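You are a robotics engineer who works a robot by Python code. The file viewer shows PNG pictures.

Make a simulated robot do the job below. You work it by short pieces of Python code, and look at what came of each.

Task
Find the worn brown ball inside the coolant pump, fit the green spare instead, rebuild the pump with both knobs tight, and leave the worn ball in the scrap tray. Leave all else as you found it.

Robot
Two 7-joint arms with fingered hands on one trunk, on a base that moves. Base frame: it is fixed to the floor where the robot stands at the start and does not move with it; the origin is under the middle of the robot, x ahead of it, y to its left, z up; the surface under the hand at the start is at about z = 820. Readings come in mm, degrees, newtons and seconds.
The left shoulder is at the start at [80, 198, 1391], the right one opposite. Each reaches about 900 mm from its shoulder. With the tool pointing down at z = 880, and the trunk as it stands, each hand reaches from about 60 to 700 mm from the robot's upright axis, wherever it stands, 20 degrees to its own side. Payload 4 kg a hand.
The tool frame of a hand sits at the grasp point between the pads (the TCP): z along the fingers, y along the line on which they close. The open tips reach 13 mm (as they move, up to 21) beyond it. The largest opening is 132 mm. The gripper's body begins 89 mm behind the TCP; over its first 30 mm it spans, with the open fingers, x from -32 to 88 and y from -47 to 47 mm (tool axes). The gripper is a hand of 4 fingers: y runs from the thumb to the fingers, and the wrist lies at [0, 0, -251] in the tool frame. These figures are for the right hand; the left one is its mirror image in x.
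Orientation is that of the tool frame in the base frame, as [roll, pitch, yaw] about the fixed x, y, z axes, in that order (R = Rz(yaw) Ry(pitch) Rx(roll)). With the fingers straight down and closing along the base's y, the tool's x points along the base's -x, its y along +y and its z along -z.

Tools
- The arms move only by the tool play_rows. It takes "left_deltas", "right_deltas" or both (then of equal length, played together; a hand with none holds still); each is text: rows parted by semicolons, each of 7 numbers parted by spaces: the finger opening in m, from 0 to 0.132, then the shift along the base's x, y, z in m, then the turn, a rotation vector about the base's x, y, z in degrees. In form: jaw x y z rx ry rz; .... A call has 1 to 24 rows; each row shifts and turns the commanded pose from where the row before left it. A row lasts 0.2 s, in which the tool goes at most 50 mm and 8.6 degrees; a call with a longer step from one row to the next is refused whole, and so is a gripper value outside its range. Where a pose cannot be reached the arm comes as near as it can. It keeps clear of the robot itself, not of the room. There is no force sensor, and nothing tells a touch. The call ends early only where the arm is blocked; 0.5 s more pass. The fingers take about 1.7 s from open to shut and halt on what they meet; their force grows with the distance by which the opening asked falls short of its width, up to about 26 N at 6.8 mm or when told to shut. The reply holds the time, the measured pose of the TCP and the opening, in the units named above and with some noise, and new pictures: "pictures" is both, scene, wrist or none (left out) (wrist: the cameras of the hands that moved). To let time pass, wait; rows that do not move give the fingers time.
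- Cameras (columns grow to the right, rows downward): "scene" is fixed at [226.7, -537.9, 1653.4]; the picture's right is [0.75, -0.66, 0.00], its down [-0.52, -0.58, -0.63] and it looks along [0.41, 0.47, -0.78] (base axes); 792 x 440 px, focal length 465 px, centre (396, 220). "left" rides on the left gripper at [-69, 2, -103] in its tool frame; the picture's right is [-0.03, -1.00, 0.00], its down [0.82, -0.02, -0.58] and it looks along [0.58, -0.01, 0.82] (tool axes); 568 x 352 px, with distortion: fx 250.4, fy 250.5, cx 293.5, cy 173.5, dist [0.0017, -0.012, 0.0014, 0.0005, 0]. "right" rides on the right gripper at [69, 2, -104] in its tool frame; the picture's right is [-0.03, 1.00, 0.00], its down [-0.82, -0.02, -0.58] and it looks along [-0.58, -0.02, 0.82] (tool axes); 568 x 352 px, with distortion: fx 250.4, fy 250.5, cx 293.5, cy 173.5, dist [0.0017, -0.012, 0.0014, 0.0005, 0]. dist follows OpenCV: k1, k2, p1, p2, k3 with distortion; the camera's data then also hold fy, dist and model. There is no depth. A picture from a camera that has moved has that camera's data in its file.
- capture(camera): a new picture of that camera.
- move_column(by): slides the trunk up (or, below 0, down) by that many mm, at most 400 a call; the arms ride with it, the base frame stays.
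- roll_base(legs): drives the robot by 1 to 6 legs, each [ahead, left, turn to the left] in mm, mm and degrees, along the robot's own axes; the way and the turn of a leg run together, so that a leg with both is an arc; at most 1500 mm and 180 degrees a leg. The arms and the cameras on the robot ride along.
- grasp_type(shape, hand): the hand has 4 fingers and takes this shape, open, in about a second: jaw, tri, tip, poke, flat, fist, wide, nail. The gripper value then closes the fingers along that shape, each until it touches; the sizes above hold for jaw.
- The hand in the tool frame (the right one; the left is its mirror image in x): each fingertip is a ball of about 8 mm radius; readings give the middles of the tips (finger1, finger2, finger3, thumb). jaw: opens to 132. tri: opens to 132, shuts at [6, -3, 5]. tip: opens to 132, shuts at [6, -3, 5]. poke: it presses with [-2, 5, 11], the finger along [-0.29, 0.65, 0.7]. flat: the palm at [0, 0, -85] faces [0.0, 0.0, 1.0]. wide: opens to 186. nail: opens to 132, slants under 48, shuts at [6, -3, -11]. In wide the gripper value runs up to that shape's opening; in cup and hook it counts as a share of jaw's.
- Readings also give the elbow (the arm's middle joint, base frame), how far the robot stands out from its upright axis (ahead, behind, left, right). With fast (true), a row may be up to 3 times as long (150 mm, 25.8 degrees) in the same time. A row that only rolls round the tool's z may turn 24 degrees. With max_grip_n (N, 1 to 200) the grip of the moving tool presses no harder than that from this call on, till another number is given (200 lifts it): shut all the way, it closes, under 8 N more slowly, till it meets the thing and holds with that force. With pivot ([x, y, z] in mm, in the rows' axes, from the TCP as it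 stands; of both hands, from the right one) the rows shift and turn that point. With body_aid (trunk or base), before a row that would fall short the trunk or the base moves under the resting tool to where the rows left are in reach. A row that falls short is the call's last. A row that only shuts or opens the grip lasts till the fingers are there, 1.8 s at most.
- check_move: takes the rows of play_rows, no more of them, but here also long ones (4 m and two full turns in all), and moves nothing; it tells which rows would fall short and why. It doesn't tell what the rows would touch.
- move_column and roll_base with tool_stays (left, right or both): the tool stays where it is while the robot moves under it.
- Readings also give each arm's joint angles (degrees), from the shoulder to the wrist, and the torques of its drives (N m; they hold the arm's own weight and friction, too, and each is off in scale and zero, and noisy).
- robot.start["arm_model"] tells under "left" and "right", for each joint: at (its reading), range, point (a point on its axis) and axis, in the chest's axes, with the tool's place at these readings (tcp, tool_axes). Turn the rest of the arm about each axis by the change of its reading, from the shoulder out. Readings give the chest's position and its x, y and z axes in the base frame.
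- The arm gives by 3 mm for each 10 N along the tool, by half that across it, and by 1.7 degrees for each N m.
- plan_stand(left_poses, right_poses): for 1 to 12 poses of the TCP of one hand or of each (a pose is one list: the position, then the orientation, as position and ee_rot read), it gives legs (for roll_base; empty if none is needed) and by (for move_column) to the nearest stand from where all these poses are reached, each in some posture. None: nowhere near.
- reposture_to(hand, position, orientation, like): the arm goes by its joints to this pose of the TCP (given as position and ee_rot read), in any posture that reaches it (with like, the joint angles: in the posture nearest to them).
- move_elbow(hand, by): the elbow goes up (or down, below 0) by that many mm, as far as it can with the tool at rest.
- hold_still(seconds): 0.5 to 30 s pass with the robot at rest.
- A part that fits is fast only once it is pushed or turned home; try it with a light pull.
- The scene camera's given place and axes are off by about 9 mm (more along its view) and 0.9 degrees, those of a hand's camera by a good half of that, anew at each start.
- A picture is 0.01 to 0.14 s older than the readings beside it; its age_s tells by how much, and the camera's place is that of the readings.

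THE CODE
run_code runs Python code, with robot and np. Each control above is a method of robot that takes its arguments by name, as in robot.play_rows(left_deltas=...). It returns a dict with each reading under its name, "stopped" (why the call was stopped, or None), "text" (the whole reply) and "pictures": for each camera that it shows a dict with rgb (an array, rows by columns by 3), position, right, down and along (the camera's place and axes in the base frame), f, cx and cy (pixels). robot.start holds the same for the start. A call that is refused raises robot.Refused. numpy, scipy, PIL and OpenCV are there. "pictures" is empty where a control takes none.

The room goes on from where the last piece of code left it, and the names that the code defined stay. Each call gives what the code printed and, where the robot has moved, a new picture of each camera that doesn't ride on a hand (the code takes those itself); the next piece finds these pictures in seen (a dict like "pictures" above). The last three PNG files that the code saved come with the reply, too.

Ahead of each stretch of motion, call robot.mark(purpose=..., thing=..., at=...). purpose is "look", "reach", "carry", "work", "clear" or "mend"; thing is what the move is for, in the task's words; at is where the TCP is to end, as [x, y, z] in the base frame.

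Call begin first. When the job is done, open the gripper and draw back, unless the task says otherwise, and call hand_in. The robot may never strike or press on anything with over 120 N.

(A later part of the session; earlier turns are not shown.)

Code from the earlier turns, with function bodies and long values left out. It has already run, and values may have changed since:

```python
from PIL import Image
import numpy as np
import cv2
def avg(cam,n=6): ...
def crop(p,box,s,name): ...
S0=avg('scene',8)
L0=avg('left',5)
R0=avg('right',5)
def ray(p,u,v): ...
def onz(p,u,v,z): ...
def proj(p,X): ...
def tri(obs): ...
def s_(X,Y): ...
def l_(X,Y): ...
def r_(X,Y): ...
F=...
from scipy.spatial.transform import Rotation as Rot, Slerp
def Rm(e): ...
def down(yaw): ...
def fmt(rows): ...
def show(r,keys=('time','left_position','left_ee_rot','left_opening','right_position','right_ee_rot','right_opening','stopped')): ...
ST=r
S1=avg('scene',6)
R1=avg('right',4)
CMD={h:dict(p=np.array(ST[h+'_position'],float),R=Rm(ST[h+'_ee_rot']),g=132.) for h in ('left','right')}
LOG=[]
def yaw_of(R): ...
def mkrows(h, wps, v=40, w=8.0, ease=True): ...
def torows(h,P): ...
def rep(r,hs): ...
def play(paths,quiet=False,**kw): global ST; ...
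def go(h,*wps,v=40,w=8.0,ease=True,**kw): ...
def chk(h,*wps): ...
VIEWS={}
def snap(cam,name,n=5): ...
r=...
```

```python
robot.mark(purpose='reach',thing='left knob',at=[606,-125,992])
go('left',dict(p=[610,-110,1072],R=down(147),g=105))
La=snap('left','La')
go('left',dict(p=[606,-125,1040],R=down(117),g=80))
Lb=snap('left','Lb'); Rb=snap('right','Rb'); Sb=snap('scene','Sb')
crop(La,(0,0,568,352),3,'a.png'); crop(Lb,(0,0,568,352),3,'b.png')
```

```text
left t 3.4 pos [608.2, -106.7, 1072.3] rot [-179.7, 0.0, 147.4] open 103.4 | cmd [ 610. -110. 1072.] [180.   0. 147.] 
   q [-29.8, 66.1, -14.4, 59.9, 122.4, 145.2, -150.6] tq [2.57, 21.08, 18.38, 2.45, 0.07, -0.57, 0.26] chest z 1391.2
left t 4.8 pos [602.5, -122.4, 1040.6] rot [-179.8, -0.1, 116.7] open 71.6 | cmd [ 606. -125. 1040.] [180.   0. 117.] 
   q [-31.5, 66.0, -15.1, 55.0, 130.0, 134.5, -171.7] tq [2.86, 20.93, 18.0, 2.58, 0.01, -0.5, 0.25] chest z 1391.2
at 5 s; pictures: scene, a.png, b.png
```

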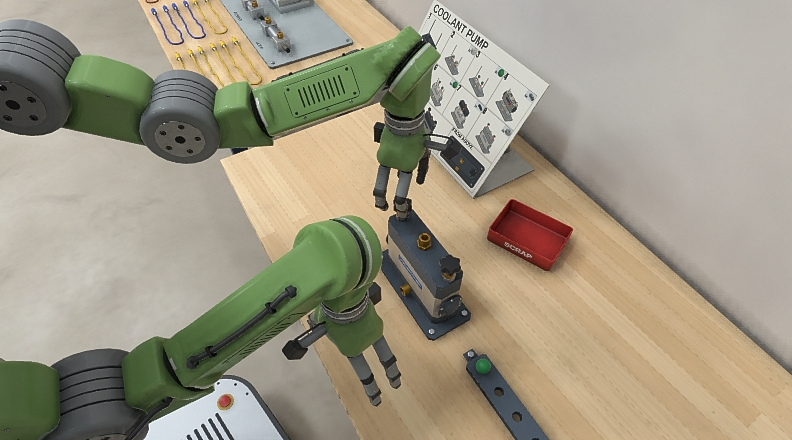

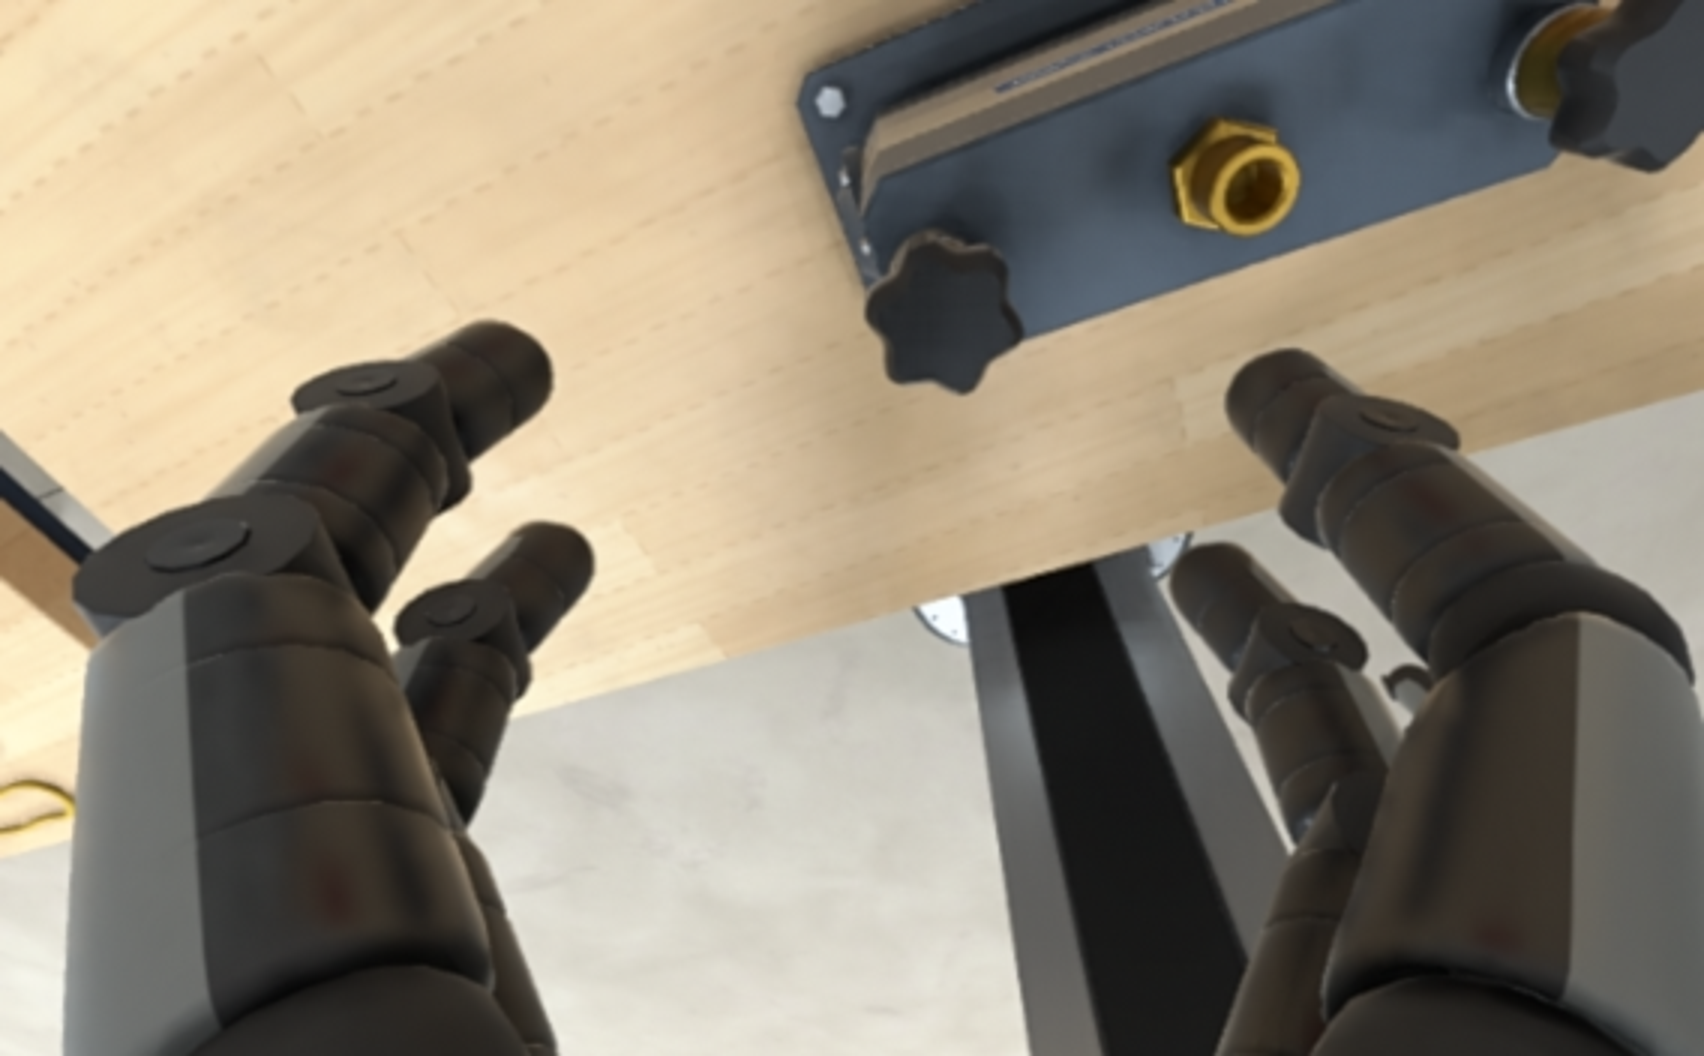

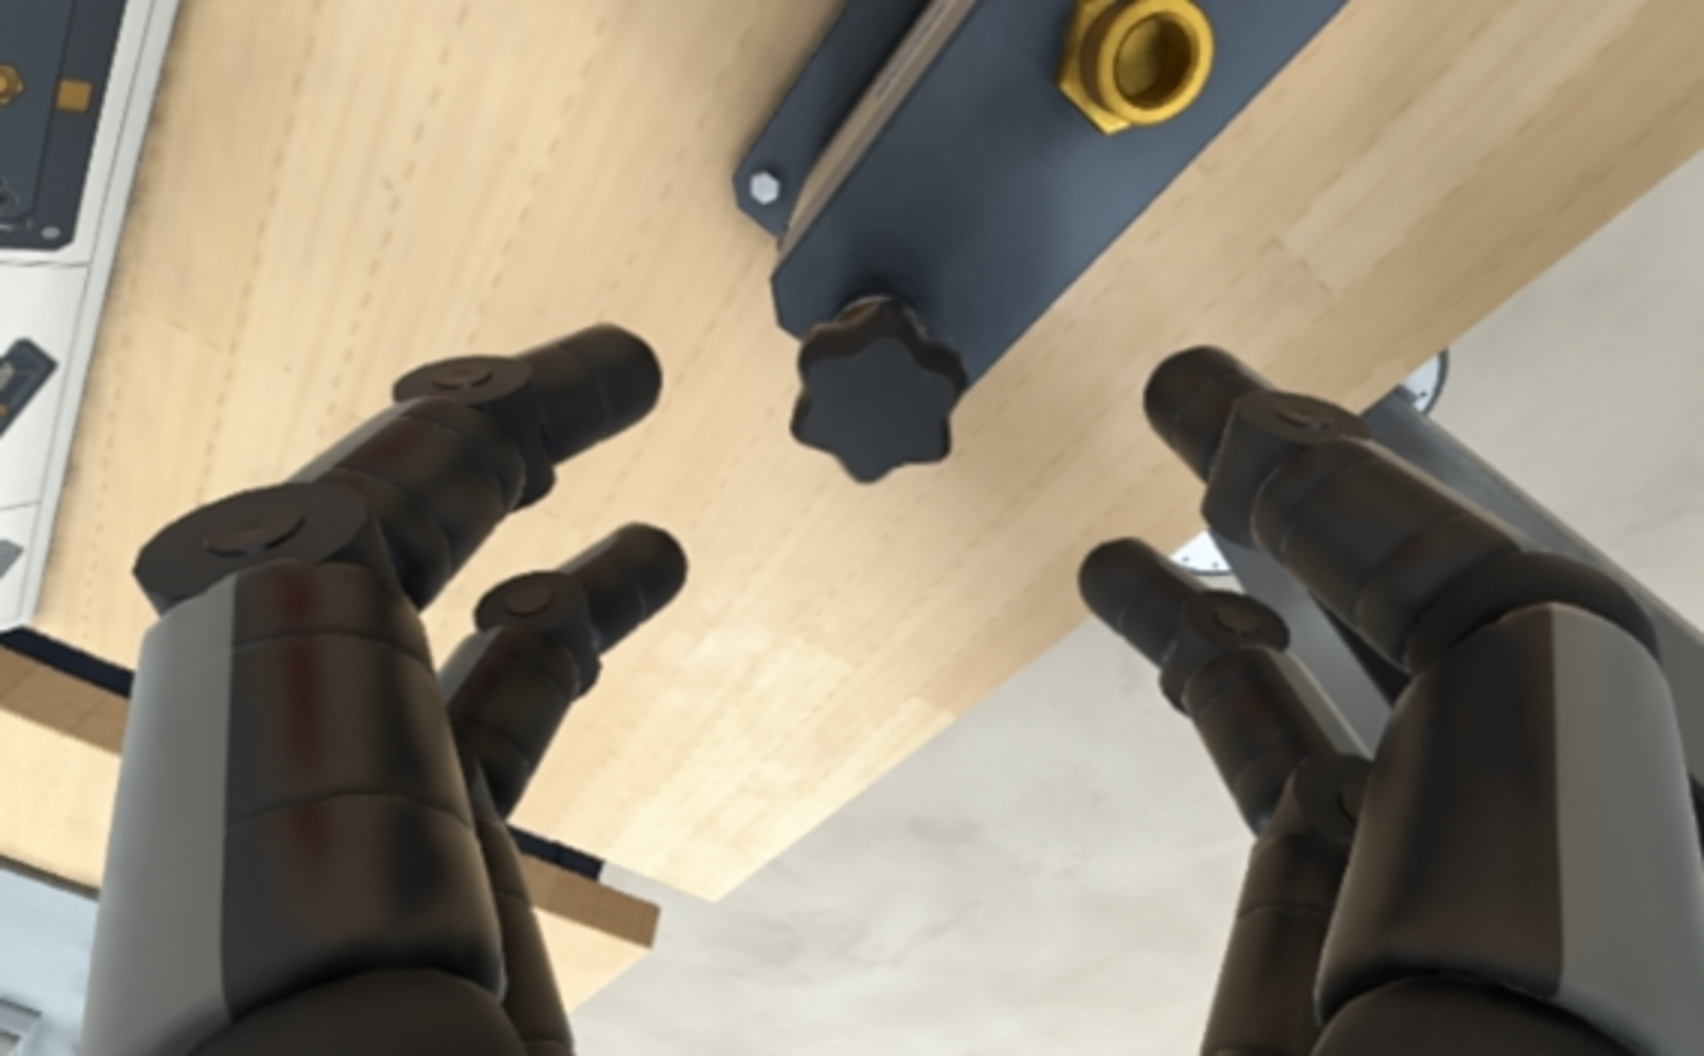

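```python
print(ST['text'])
def over(p,box,s,name,pts=(),circ=(),lines=()):
    im=np.array(Image.fromarray(p['rgb']).crop(box).resize(((box[2]-box[0])*s,(box[3]-box[1])*s),Image.BICUBIC))
    off=0.5 if 'dist' in p else 0
    def px(X): return ((proj(p,X)+off-np.array(box[:2]))*s)
    for X in pts:
        u=px(X)[0]; cv2.drawMarker(im,(int(u[0]),int(u[1])),(255,0,0),cv2.MARKER_CROSS,14,1)
    for X,rad in circ:
        d=np.array(X)-p['position']; d/=np.linalg.norm(d); a=np.cross(d,[.3,.5,.8]); a/=np.linalg.norm(a); b=np.cross(d,a)
        t=np.linspace(0,2*np.pi,40)[:,None]; U=px(np.array(X)+rad*(np.cos(t)*a+np.sin(t)*b))
        cv2.polylines(im,[(U*16).astype(np.int32)],True,(0,255,255),1,cv2.LINE_AA,4)
    for Ln in lines:
        U=px(np.array(Ln)); cv2.polylines(im,[(np.clip(U,-3e4,3e4)*16).astype(np.int32)],False,(255,60,255),1,cv2.LINE_AA,4)
    Image.fromarray(im).save(name)
def tipsW(p): return p['tp']+p['tR'].apply(p['tips'])
def h3(p,X,Y,s=3,o=(0,0)): return (p,o[0]+X/s-.5,o[1]+Y/s-.5)
for k,v in {'knob':[h3(La,947,320),h3(Lb,874,408),l_(498,600)],'outlet':[h3(La,1256,187),h3(Lb,1161,59)],'D':[h3(La,829,101),h3(Lb,764,187),l_(221,155)]}.items(): print(k,*tri(v))
over(Lb,(150,70,450,230),5,'a.png',circ=[(t,8) for t in tipsW(Lb)])
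over(La,(130,60,460,230),5,'b.png',circ=[(t,8) for t in tipsW(La)])
```

```text
time: 4.8
left_position: [602.5, -122.4, 1040.6]
left_ee_rot: [-179.8, -0.1, 116.7]
left_opening: 71.6
left_shape: jaw
left_fingertips: [[-17.5, 40.0, 5.0], [17.6, 40.0, 5.3], [17.7, -40.5, 5.3], [-18.5, -44.8, 4.4]]
left_joint angles: [-31.5, 66.0, -15.1, 55.0, 130.0, 134.5, -171.7]
left_joint torques: [2.86, 20.93, 18.0, 2.58, 0.01, -0.5, 0.25]
left_elbow: [341.3, 35.1, 1242.2]
right_position: [368.5, -277.7, 986.1]
right_ee_rot: [179.9, -0.1, -180.0]
right_opening: 131.9
right_shape: jaw
right_fingertips: [[18.8, 74.5, 5.5], [-17.7, 73.9, 5.7], [-18.2, -73.9, 4.4], [18.5, -74.0, 4.6]]
right_joint angles: [15.6, -40.0, 69.5, 87.3, 110.3, 159.1, 4.6]
right_joint torques: [-0.27, 3.59, 7.96, 7.9, -0.07, -0.07, -0.06]
right_elbow: [87.1, -200.4, 1133.1]
left joints allow a turn about the tool's z of: [0.0, -340.0]
trunk travel left (down, up): [-800.0, 40.0]
robot x, y, heading: [3.9, 2.9, -0.1]
stands out: [678.0, 275.0, 289.0, 361.0]
chest position: [4.9, -2.1, 1391.2]
chest axes: [[1.0, 0.0, -0.0023], [0.0, 1.0, 0.0011], [0.0023, -0.0011, 1.0]]
knob [ 605.62 -122.52 1005.92] [1.1, 0.6, 0.8]
outlet [ 588.73 -198.97  987.32] [0.1, 0.1]
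D [ 646.95 -107.32  833.23] [0.7, 1.0, 0.3]
at 5 s; pictures: a.png, b.png
```

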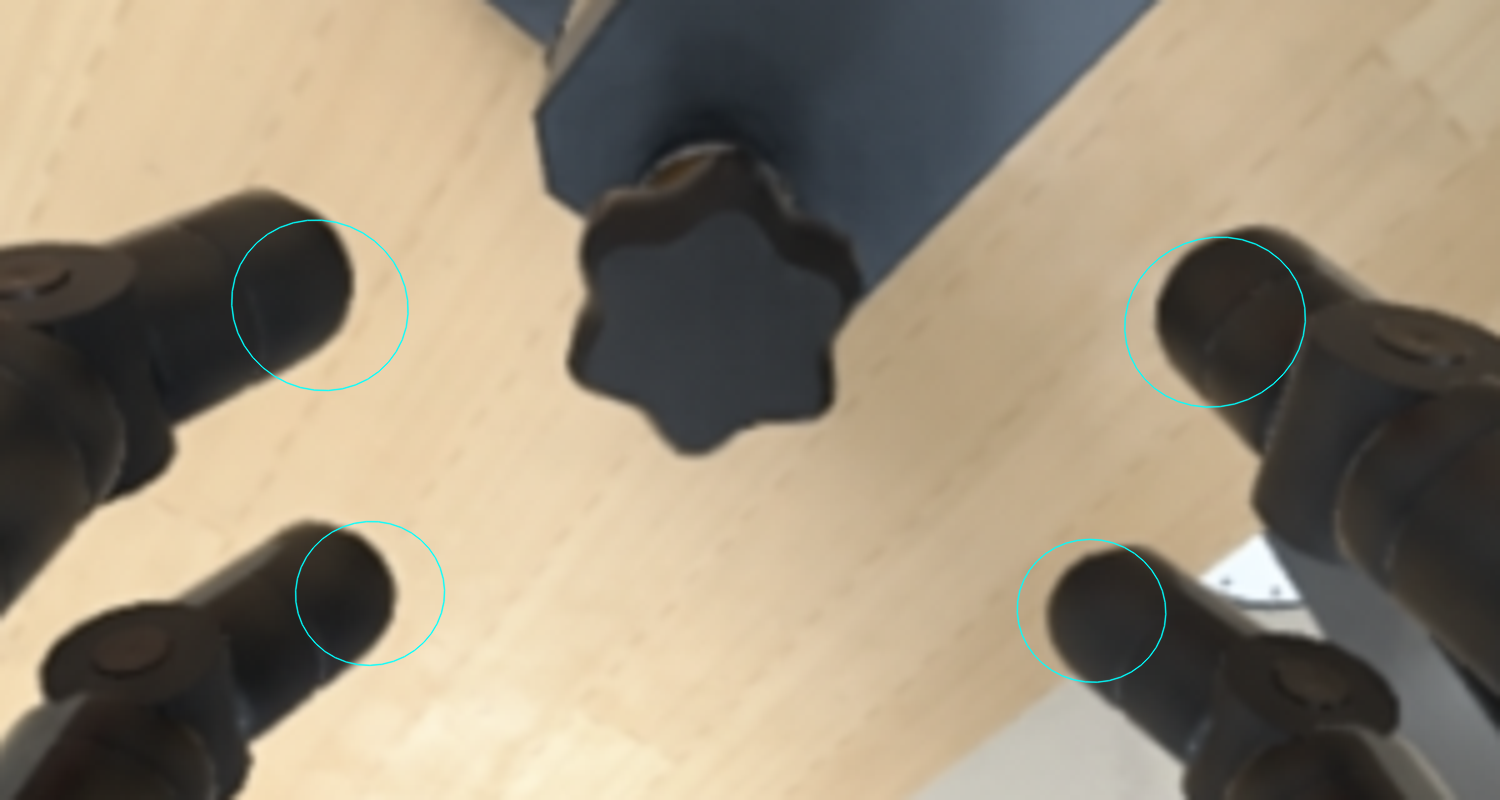

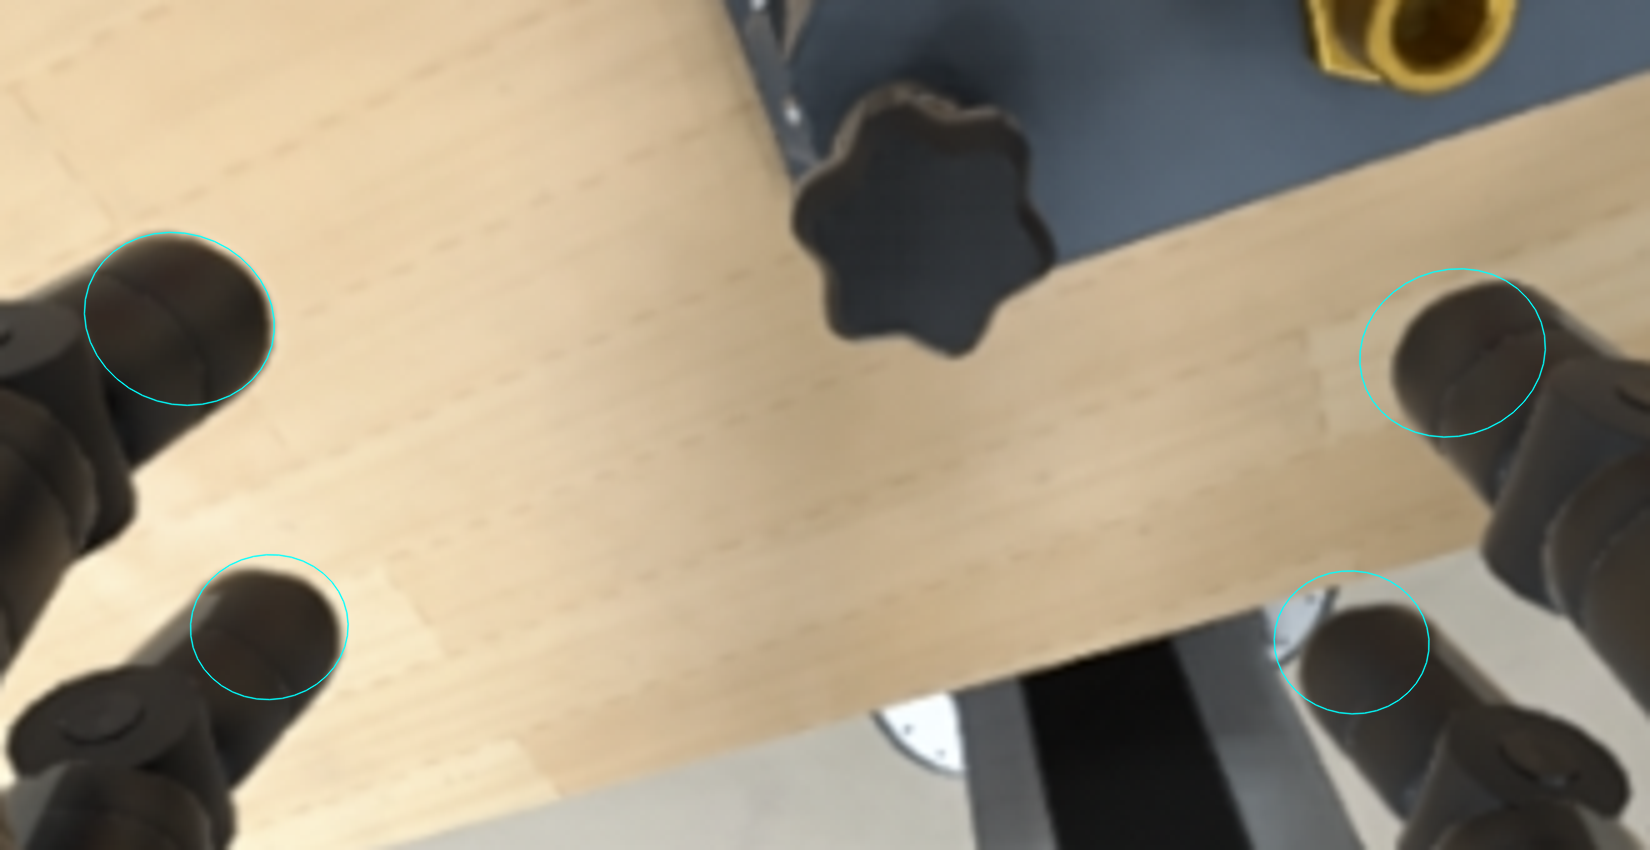

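```python
def camR(p): return np.stack([p['right'],p['down'],p['along']],1)
for nm,p in [('La',La),('Lb',Lb)]:
    print(nm,p['tR'].inv().apply(p['position']-p['tp']),'\n',np.round((p['tR'].inv().as_matrix()@camR(p)).T,4).tolist())
print('L0',Rm(robot.start['left_ee_rot']).inv().apply(L0['position']-np.array(robot.start['left_position'])))
r=robot.hold_still(seconds=0.5); ST=r; rep(r,['left']); print(r['left_fingertips'])
lob=[(728,210),(843,290),(828,412),(694,456),(572,372),(597,256)]
P=np.array([onz(*h3(Lb,X,Y,5,(150,70)),1006) for X,Y in lob]); c=P.mean(0); print(c,np.linalg.norm(P-c,axis=1),np.degrees(np.arctan2(*(P-c)[:,1::-1].T)))
val=[(640,405),(752,428)]
P=np.array([onz(*h3(Lb,X,Y,5,(150,70)),1006) for X,Y in val]); print(np.linalg.norm(P-c,axis=1))
crop(Rb,(260,270,420,352),8,'a.png')
```

```text
La [ -68.53    1.62 -104.61] 
 [[-0.0253, -0.9997, -0.0013], [0.8161, -0.02, -0.5775], [0.5773, -0.0156, 0.8164]]
Lb [ -70.62    3.32 -103.84] 
 [[-0.0281, -0.9996, 0.002], [0.816, -0.024, -0.5775], [0.5773, -0.0146, 0.8164]]
L0 [ -69.8     2.32 -102.  ]
left t 5.4 pos [602.9, -122.0, 1040.2] rot [-179.8, -0.1, 116.9] open 79.2 | cmd [ 606. -125. 1040.] [180.   0. 117.] 
   q [-31.4, 66.0, -15.1, 55.0, 130.1, 134.4, -171.6] tq [2.46, 20.02, 18.76, 2.59, -0.1, -0.41, 0.33] chest z 1391.2
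[[-17.6, 47.8, 4.5], [18.2, 48.4, 5.1], [17.8, -48.1, 4.9], [-17.8, -47.0, 5.4]]
[ 604.96 -121.39 1006.  ] [16.35 17.07 18.39 17.5  18.03 17.02] [ -69.   -130.42  172.67  110.95   44.1   -10.07]
[13.22 14.12]
at 5 s; pictures: scene, a.png
```

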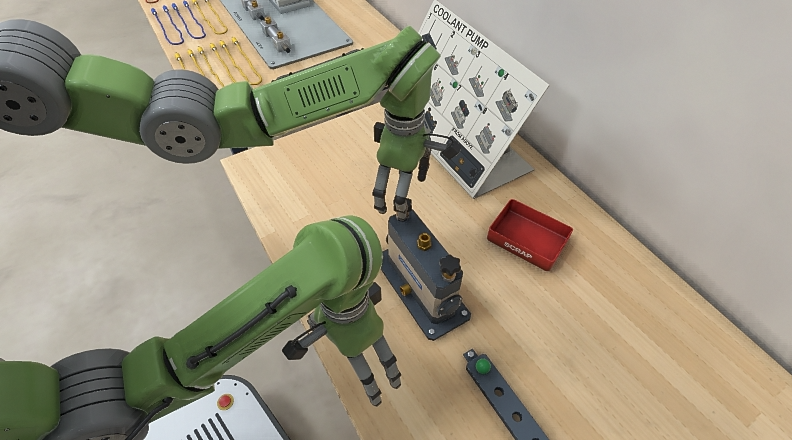

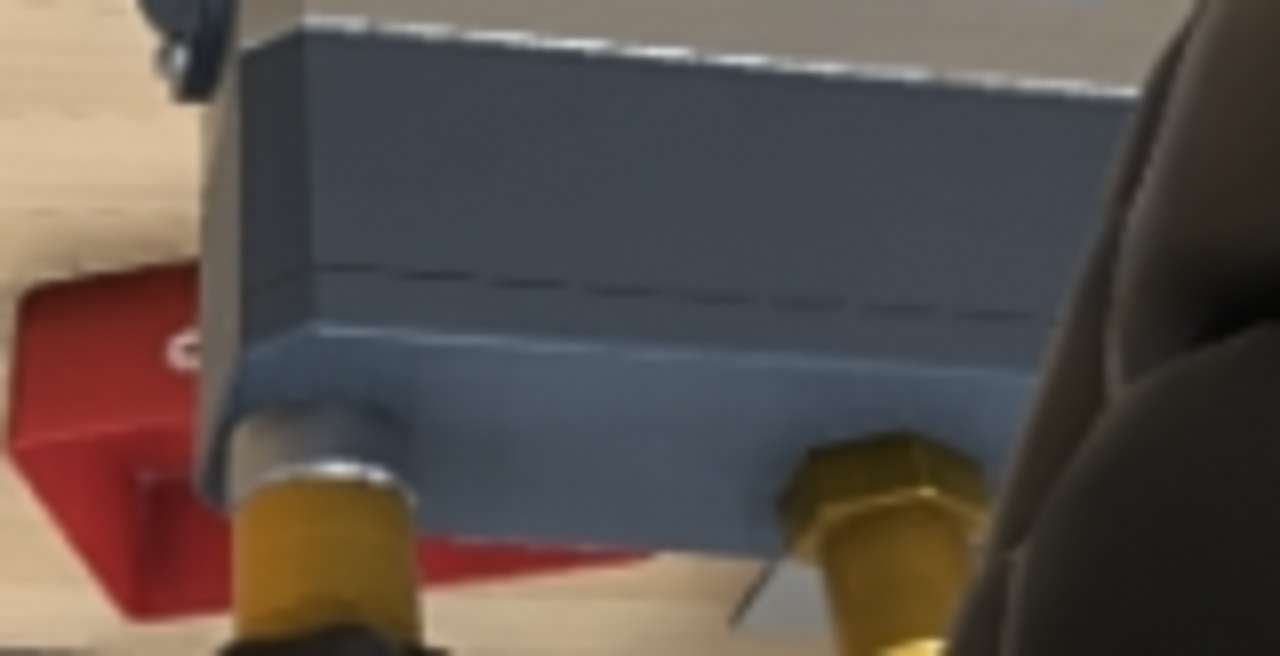

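```python
def zon(p,u,v,xy):
    o,d=ray(p,u,v); t=((np.array(xy)-o[:2])@d[:2])/(d[:2]@d[:2]); return o+t*d
top=onz(*h3(Lb,728,210,5,(150,70)),1006); print('star bottom',zon(*h3(Lb,735,152,5,(150,70)),top[:2]))
for nm,Y,x in [('washer bot',405,563),('washer top',475,563),('star bot',625,557)]: print(nm,zon(*h3(Rb,322,Y,8,(260,270)),(x,-275)))
print('hub w',zon(*h3(Rb,235,560,8,(260,270)),(573,-286)),zon(*h3(Rb,415,560,8,(260,270)),(573,-266)))
CMD['left']['p']=np.array([602.7,-122.2,1040.4])
KL=np.array([605.2,-121.8])
go('left',dict(p=[*KL,1025],R=down(114),g=60),dict(p=[*KL,1004.5],R=down(111),g=48),v=12)
Lc=snap('left','Lc'); crop(Lc,(150,70,450,270),5,'a.png')
```

```text
star bottom [ 609.94 -137.17  986.38]
washer bot [ 563.   -276.43  971.47]
washer top [ 563.   -276.61  979.59]
star bot [ 556.99 -276.96  997.83]
hub w [ 572.94 -287.54  984.91] [ 572.98 -265.45  985.14]
left t 6.6 pos [605.5, -121.0, 1006.0] rot [-179.7, -0.2, 111.2] open 47.8 | cmd [ 605.2 -121.8 1004.5] [180.   0. 111.] 
   q [-31.3, 65.6, -15.9, 50.4, 136.2, 125.0, -171.4] tq [2.69, 20.42, 18.6, 3.55, 0.06, -0.44, 0.21] chest z 1391.2
at 7 s; pictures: scene, a.png
```

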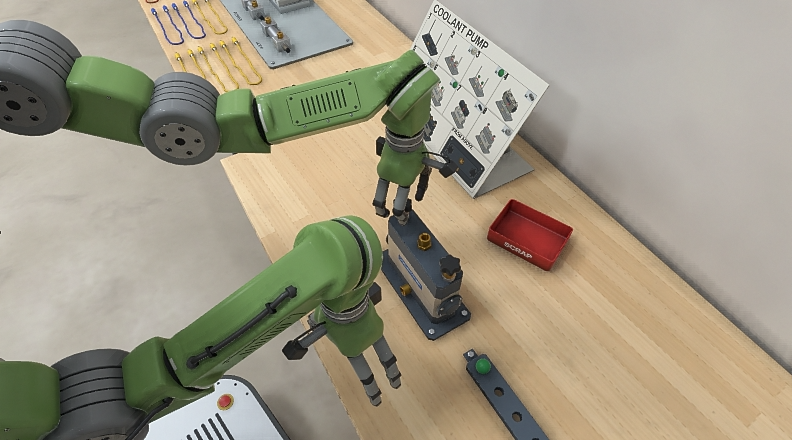

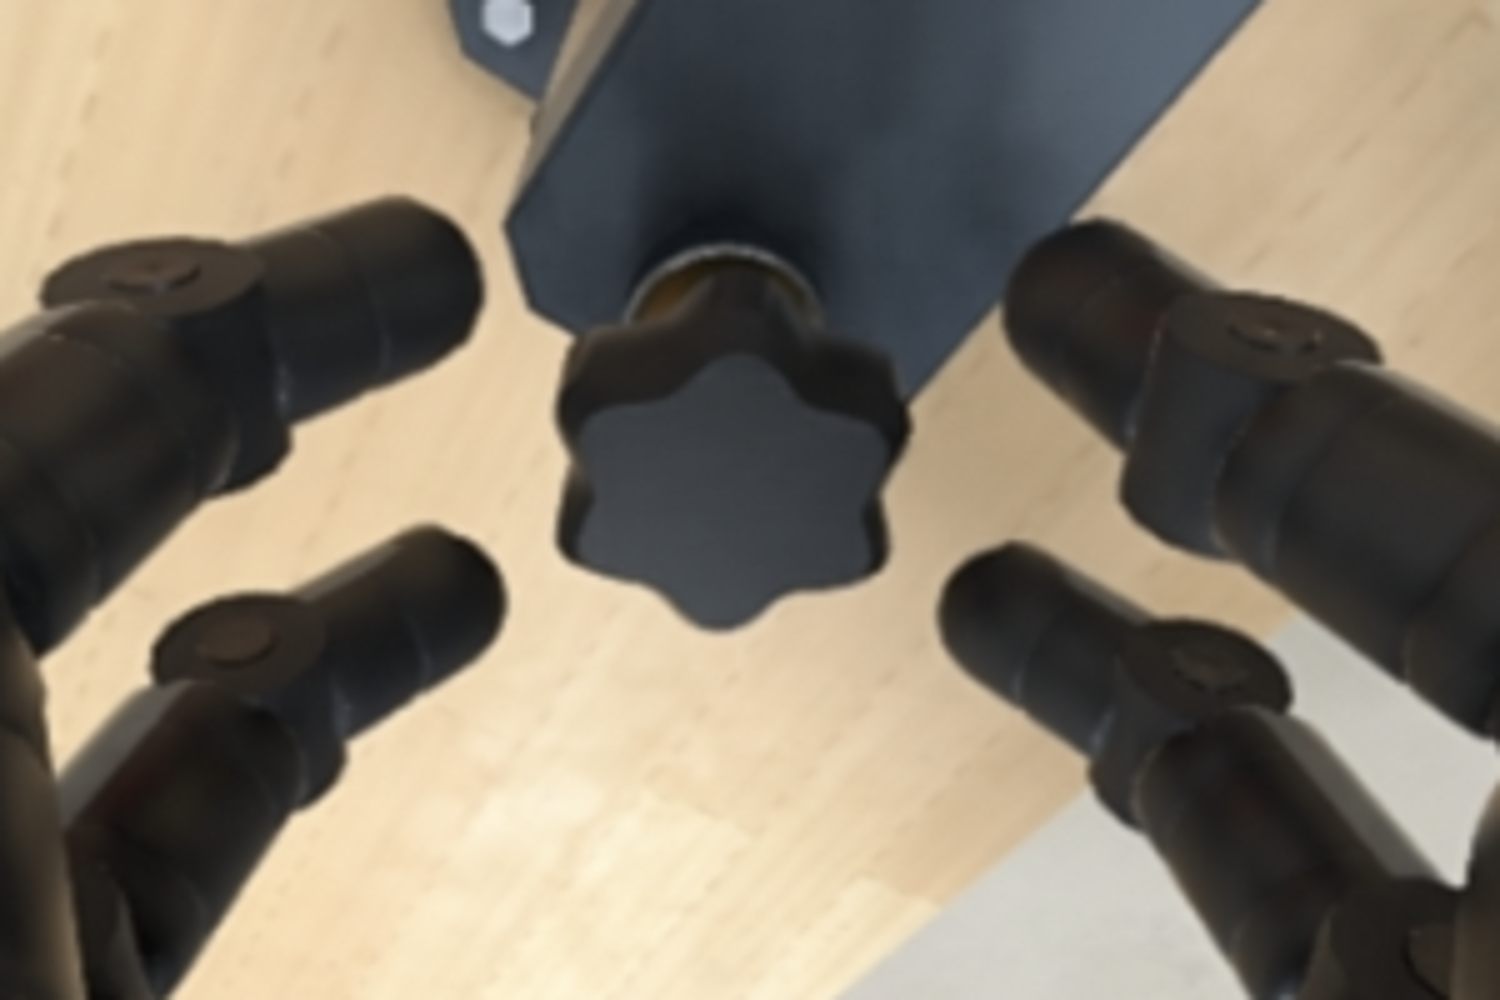

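```python
from scipy.optimize import least_squares
L0['tp']=np.array(robot.start['left_position']); L0['tR']=Rm(robot.start['left_ee_rot']); L0['cam']='left'
R0['tp']=np.array(robot.start['right_position']); R0['tR']=Rm(robot.start['right_ee_rot']); R0['cam']='right'
Lb['tp']=np.array([602.7,-122.2,1040.4]); S0['cam']='scene'
def orth(M): return Rot.from_matrix(M).as_matrix()
NOM={'left':(np.array([-69.3,2.2,-103.5]),orth(np.array([[-0.0262,-0.9997,0],[0.816,-0.0218,-0.5777],[0.5775,-0.0148,0.8163]]).T)),
     'right':(np.array([69.3,2.0,-103.7]),orth(np.array([[-0.0262,0.9997,0],[-0.816,-0.0218,-0.5777],[-0.5775,-0.0148,0.8163]]).T))}
MOUNT={'left':np.zeros(6),'right':np.zeros(6),'scene':np.zeros(6)}
def fix(p,m=None,dv=None):
    c=p['cam']; m=MOUNT[c] if m is None else m; q=dict(p)
    if c=='scene':
        q['position']=S0['position']+m[:3]; M=Rot.from_rotvec(m[3:],degrees=True).as_matrix()@orth(camR(S0))
    else:
        tp,tR=p['tp'],p['tR']
        if dv is not None: tp=tp+dv[:3]; tR=Rot.from_rotvec(dv[3:],degrees=True)*tR
        q['position']=tp+tR.apply(NOM[c][0]+m[:3]); M=tR.as_matrix()@Rot.from_rotvec(m[3:],degrees=True).as_matrix()@NOM[c][1]
    q['right'],q['down'],q['along']=M.T; return q
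OBS={'knobL':[h3(La,925,232,5,(130,60)),h3(Lb,708,332,5,(150,70)),l_(498,600),h3(Lc,731,496,5,(150,70)),s_(256,113)],
'outlet':[h3(La,1256,187),h3(Lb,1161,59),s_(389,310)],
'D':[h3(La,829,101),h3(Lb,764,187),l_(221,155),h3(Lc,507,19,5,(150,70))],
'c1':[h3(La,878,178),h3(Lb,536,116,5,(150,70)),l_(449,360),h3(Lc,505,227,5,(150,70))],
'c2':[h3(Lb,549,190,5,(150,70)),l_(399,393),h3(Lc,531,306,5,(150,70))],
'A':F['A'],'B':F['B'],'C':F['C'],'ball':F['ball'],'rackbolt':F['rackbolt'],'inlet':F['inlet'],'cc':F['cover corner'],'bt':F['body top'],'bb':F['body bot'],
'tcorner':[h3(Lb,714,903),(S0,441/2,320/2),h3(L0,90,309,2)]}
def BA(OBS,verbose=True,extra=None):
    names=list(OBS); views=[]
    for v in OBS.values():
        for p,_,_ in v:
            if p['cam']!='scene' and not any(p is q for q in views): views.append(p)
    idx={id(p):i for i,p in enumerate(views)}; cams=['left','right','scene']
    X0=np.array([tri([(fix(p),u,v) for p,u,v in OBS[k]])[0] for k in names])
    def unp(x): return dict(zip(cams,x[:18].reshape(3,6))),x[18:18+6*len(views)].reshape(-1,6),x[18+6*len(views):].reshape(-1,3)
    def f(x):
        m,dv,X=unp(x); res=[]
        fx={id(p):fix(p,m[p['cam']],dv[i]) for i,p in enumerate(views)}; sc=fix(S0,m['scene'])
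        for k,Xk in zip(names,X):
            for p,u,v in OBS[k]: res+=list((proj(fx.get(id(p),sc),Xk)[0]-[u,v])/0.6)
        for c,s,a in zip(cams,(3,3,6),(.35,.35,.55)): res+=list(m[c][:3]/s)+list(m[c][3:]/a)
        res+=list((dv/[.4,.4,.4,.08,.08,.08]).ravel())
        if extra: res+=extra(m,dict(zip(names,X)))
        return np.array(res)
    x0=np.concatenate([np.concatenate([MOUNT[c] for c in cams]),np.zeros(6*len(views)),X0.ravel()])
    s=least_squares(f,x0,loss='soft_l1',f_scale=1.5); m,dv,X=unp(s.x)
    sd=np.sqrt(np.diag(np.linalg.inv(s.jac.T@s.jac))); _,_,Xs=unp(sd)
    if verbose:
        for c in cams: print(c,m[c])
        i=0
        for k,Xk,sk in zip(names,X,Xs):
            n=len(OBS[k]); print(k,Xk,'sd',sk,'res',np.linalg.norm(s.fun[i:i+2*n].reshape(-1,2),axis=1)*.6); i+=2*n
    return m,dict(zip(names,X))
m,PT=BA(OBS)
```

```text
left [ 2.37  1.78  0.41  0.23 -0.19 -0.37]
right [ 1.2   4.11 -0.39 -0.4   0.02 -0.17]
scene [ 0.67  9.48 -0.04 -0.04  0.02 -0.13]
knobL [ 605.84 -121.06 1009.26] sd [0.98 0.89 2.79] res [1.09 0.46 0.22 0.65 0.72]
outlet [ 591.14 -195.37  993.57] sd [1.21 1.34 3.11] res [0.78 0.64 0.31]
D [ 646.43 -106.69  838.52] sd [1.43 1.22 4.5 ] res [0.36 0.43 0.06 0.19]
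c1 [ 633.33 -120.37  968.18] sd [1.21 1.   3.06] res [0.45 0.39 0.05 0.5 ]
c2 [ 627.49 -112.37  969.5 ] sd [1.16 0.97 3.04] res [0.37 0.07 0.36]
A [ 533.61 -285.26  836.21] sd [2.65 2.01 4.51] res [0.01 0.01]
B [ 608.21 -299.83  835.63] sd [1.89 1.97 3.77] res [0.31 0.24 0.13]
C [571.44 -92.38 835.37] sd [1.49 1.21 4.18] res [0.31 0.19]
ball [ 552.16 -395.74  846.78] sd [2.72 2.51 4.17] res [0.29 0.23]
rackbolt [ 557.55 -363.46  832.71] sd [2.75 2.33 4.34] res [0.07 0.05]
inlet [ 548.18 -188.86  842.1 ] sd [2.89 2.31 4.99] res [0.35 0.23]
cc [ 547.15 -271.75  967.57] sd [2.33 1.96 3.08] res [0.52 0.27]
bt [ 546.12 -271.77  928.07] sd [2.43 1.95 3.41] res [0.59 0.33]
bb [ 547.4  -271.77  858.47] sd [2.6  1.97 4.2 ] res [0.23 0.17]
tcorner [465.69 414.64 821.06] sd [3.07 6.87 6.57] res [0.33 0.29 0.32]
at 7 s; pictures: none, as the robot has not moved
```

```python
MOUNT.update(m)
def grip(h,g,n=1,**kw): return play({h:[(CMD[h]['p'].copy(),CMD[h]['R'],g)]*n},**kw)
r=grip('left',0); print(r['left_fingertips'])
Ld=snap('left','Ld'); crop(Ld,(150,70,450,270),4,'a.png')
robot.mark(purpose='work',thing='left knob: unscrew',at=[605,-121,1006])
r=go('left',dict(dyaw=60),w=8); print(r['left_fingertips'])
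Le=snap('left','Le'); crop(Le,(150,70,450,270),4,'b.png')
```

```text
left t 8.5 pos [606.7, -121.9, 1004.7] rot [-179.8, -0.3, 111.2] open 16.8 | cmd [ 605.2 -121.8 1004.5] [180.   0. 111.] 
   q [-31.2, 65.6, -15.9, 50.3, 136.3, 124.8, -171.3] tq [2.7, 22.88, 19.99, 2.79, 0.03, -0.02, 0.29] chest z 1391.1
[[-18.8, 14.3, 3.1], [17.5, 11.8, 4.1], [18.4, -11.9, 4.2], [-19.8, -12.5, 3.0]]
left t 10.8 pos [606.8, -119.8, 1001.3] rot [-179.6, -0.2, 171.3] open 7.5 | cmd [ 605.2 -121.8 1004.5] [180.   0. 171.] 
   q [-31.1, 63.4, -13.0, 49.6, 136.8, 124.4, -111.1] tq [0.23, 28.94, 27.37, 6.8, 0.37, -1.08, 0.22] chest z 1389.9
[[-17.5, 4.1, 1.7], [17.2, 3.6, 1.7], [18.2, -5.4, 1.6], [-21.9, -4.3, 0.9]]
at 11 s; pictures: scene, a.png, b.png
```

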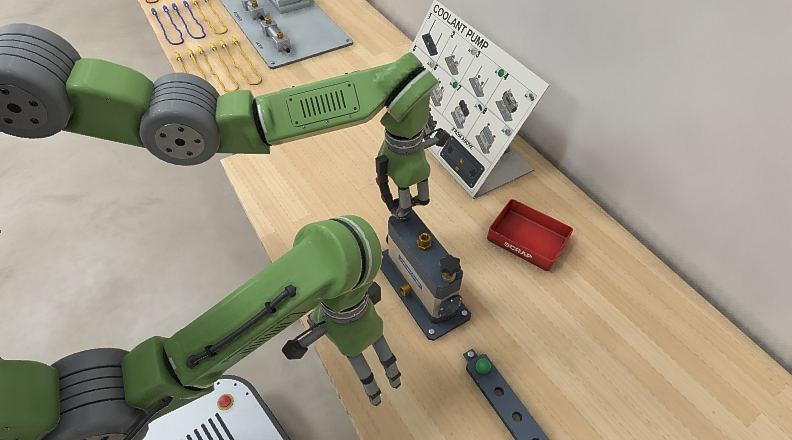

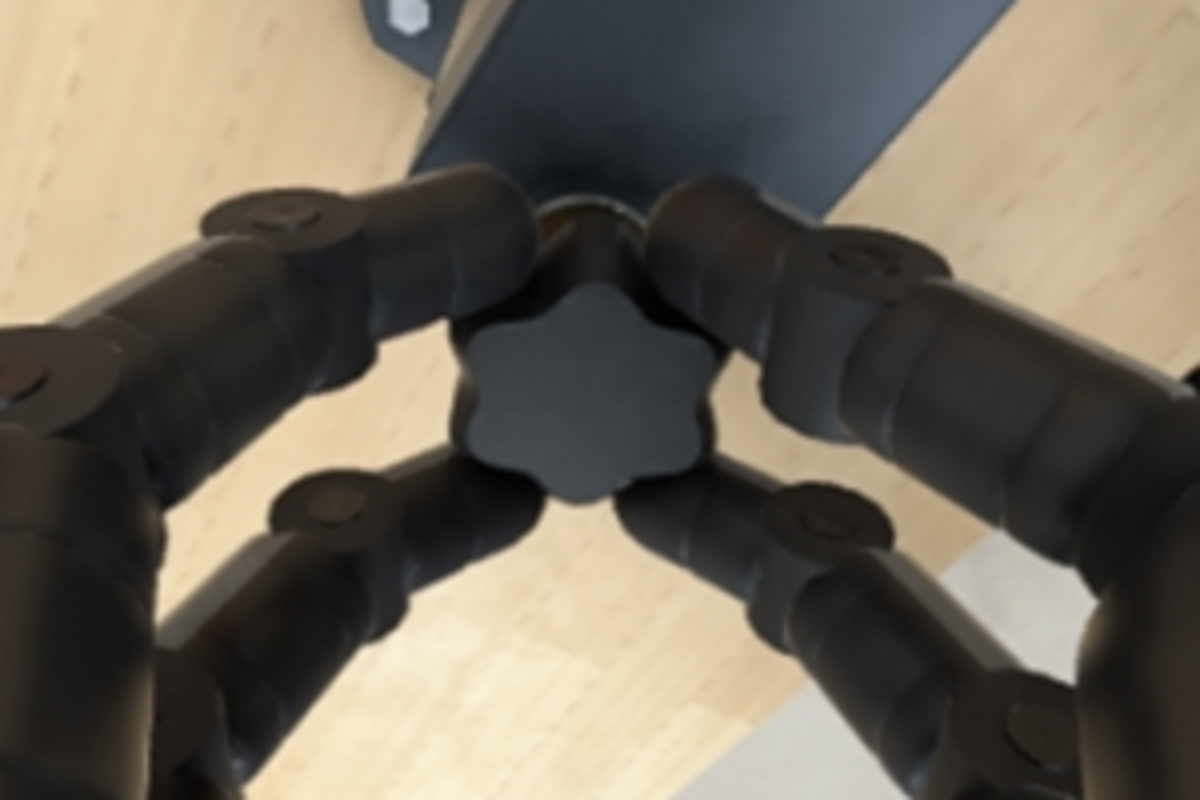

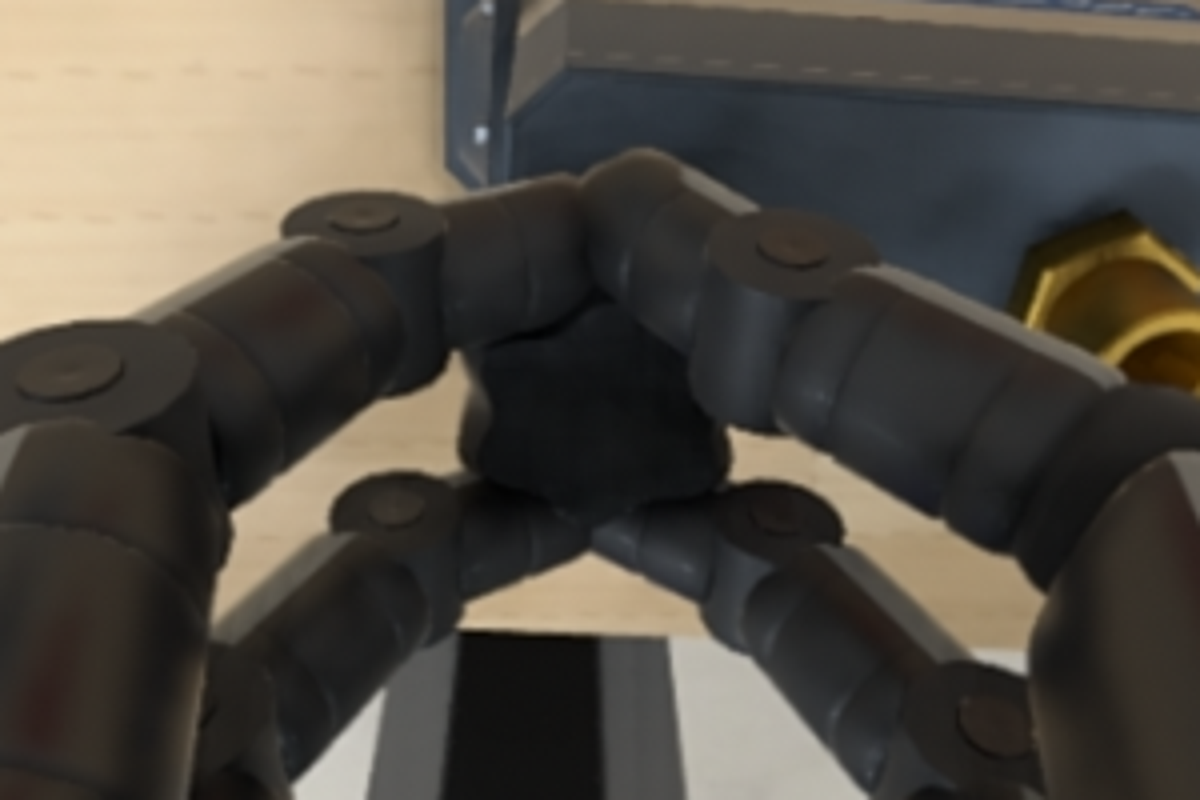

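```python
L0['tips']=np.array(robot.start['left_fingertips']); R0['tips']=np.array(robot.start['right_fingertips'])
def enh(p,g=0.55):
    q=dict(p); q['rgb']=(255*(p['rgb']/255.)**g).astype(np.uint8); return q
def star(c,z,ph,R=17.5,r=13.6):
    t=np.radians(np.arange(0,361,5)); rad=(R+r)/2+(R-r)/2*np.cos(6*t); t=t+np.radians(ph)
    return np.stack([c[0]+rad*np.cos(t),c[1]+rad*np.sin(t),np.full_like(t,z)],1)
def ring(c,z,r):
    t=np.radians(np.arange(0,361,10)); return np.stack([c[0]+r*np.cos(t),c[1]+r*np.sin(t),np.full_like(t,z)],1)
over(enh(fix(L0)),(80,80,520,240),4,'a.png',circ=[(t,8) for t in tipsW(L0)])
over(enh(fix(Ld)),(210,90,390,230),7,'b.png',circ=[(t,8) for t in tipsW(Ld)],lines=[star(PT['knobL'],1009.3,111,16.5,13.3)])
over(enh(fix(Le)),(210,90,390,230),7,'c.png',circ=[(t,8) for t in tipsW(Le)],lines=[star(PT['knobL'],1009.3,111,16.5,13.3)])
```

```text
at 11 s; pictures: a.png, b.png, c.png
```

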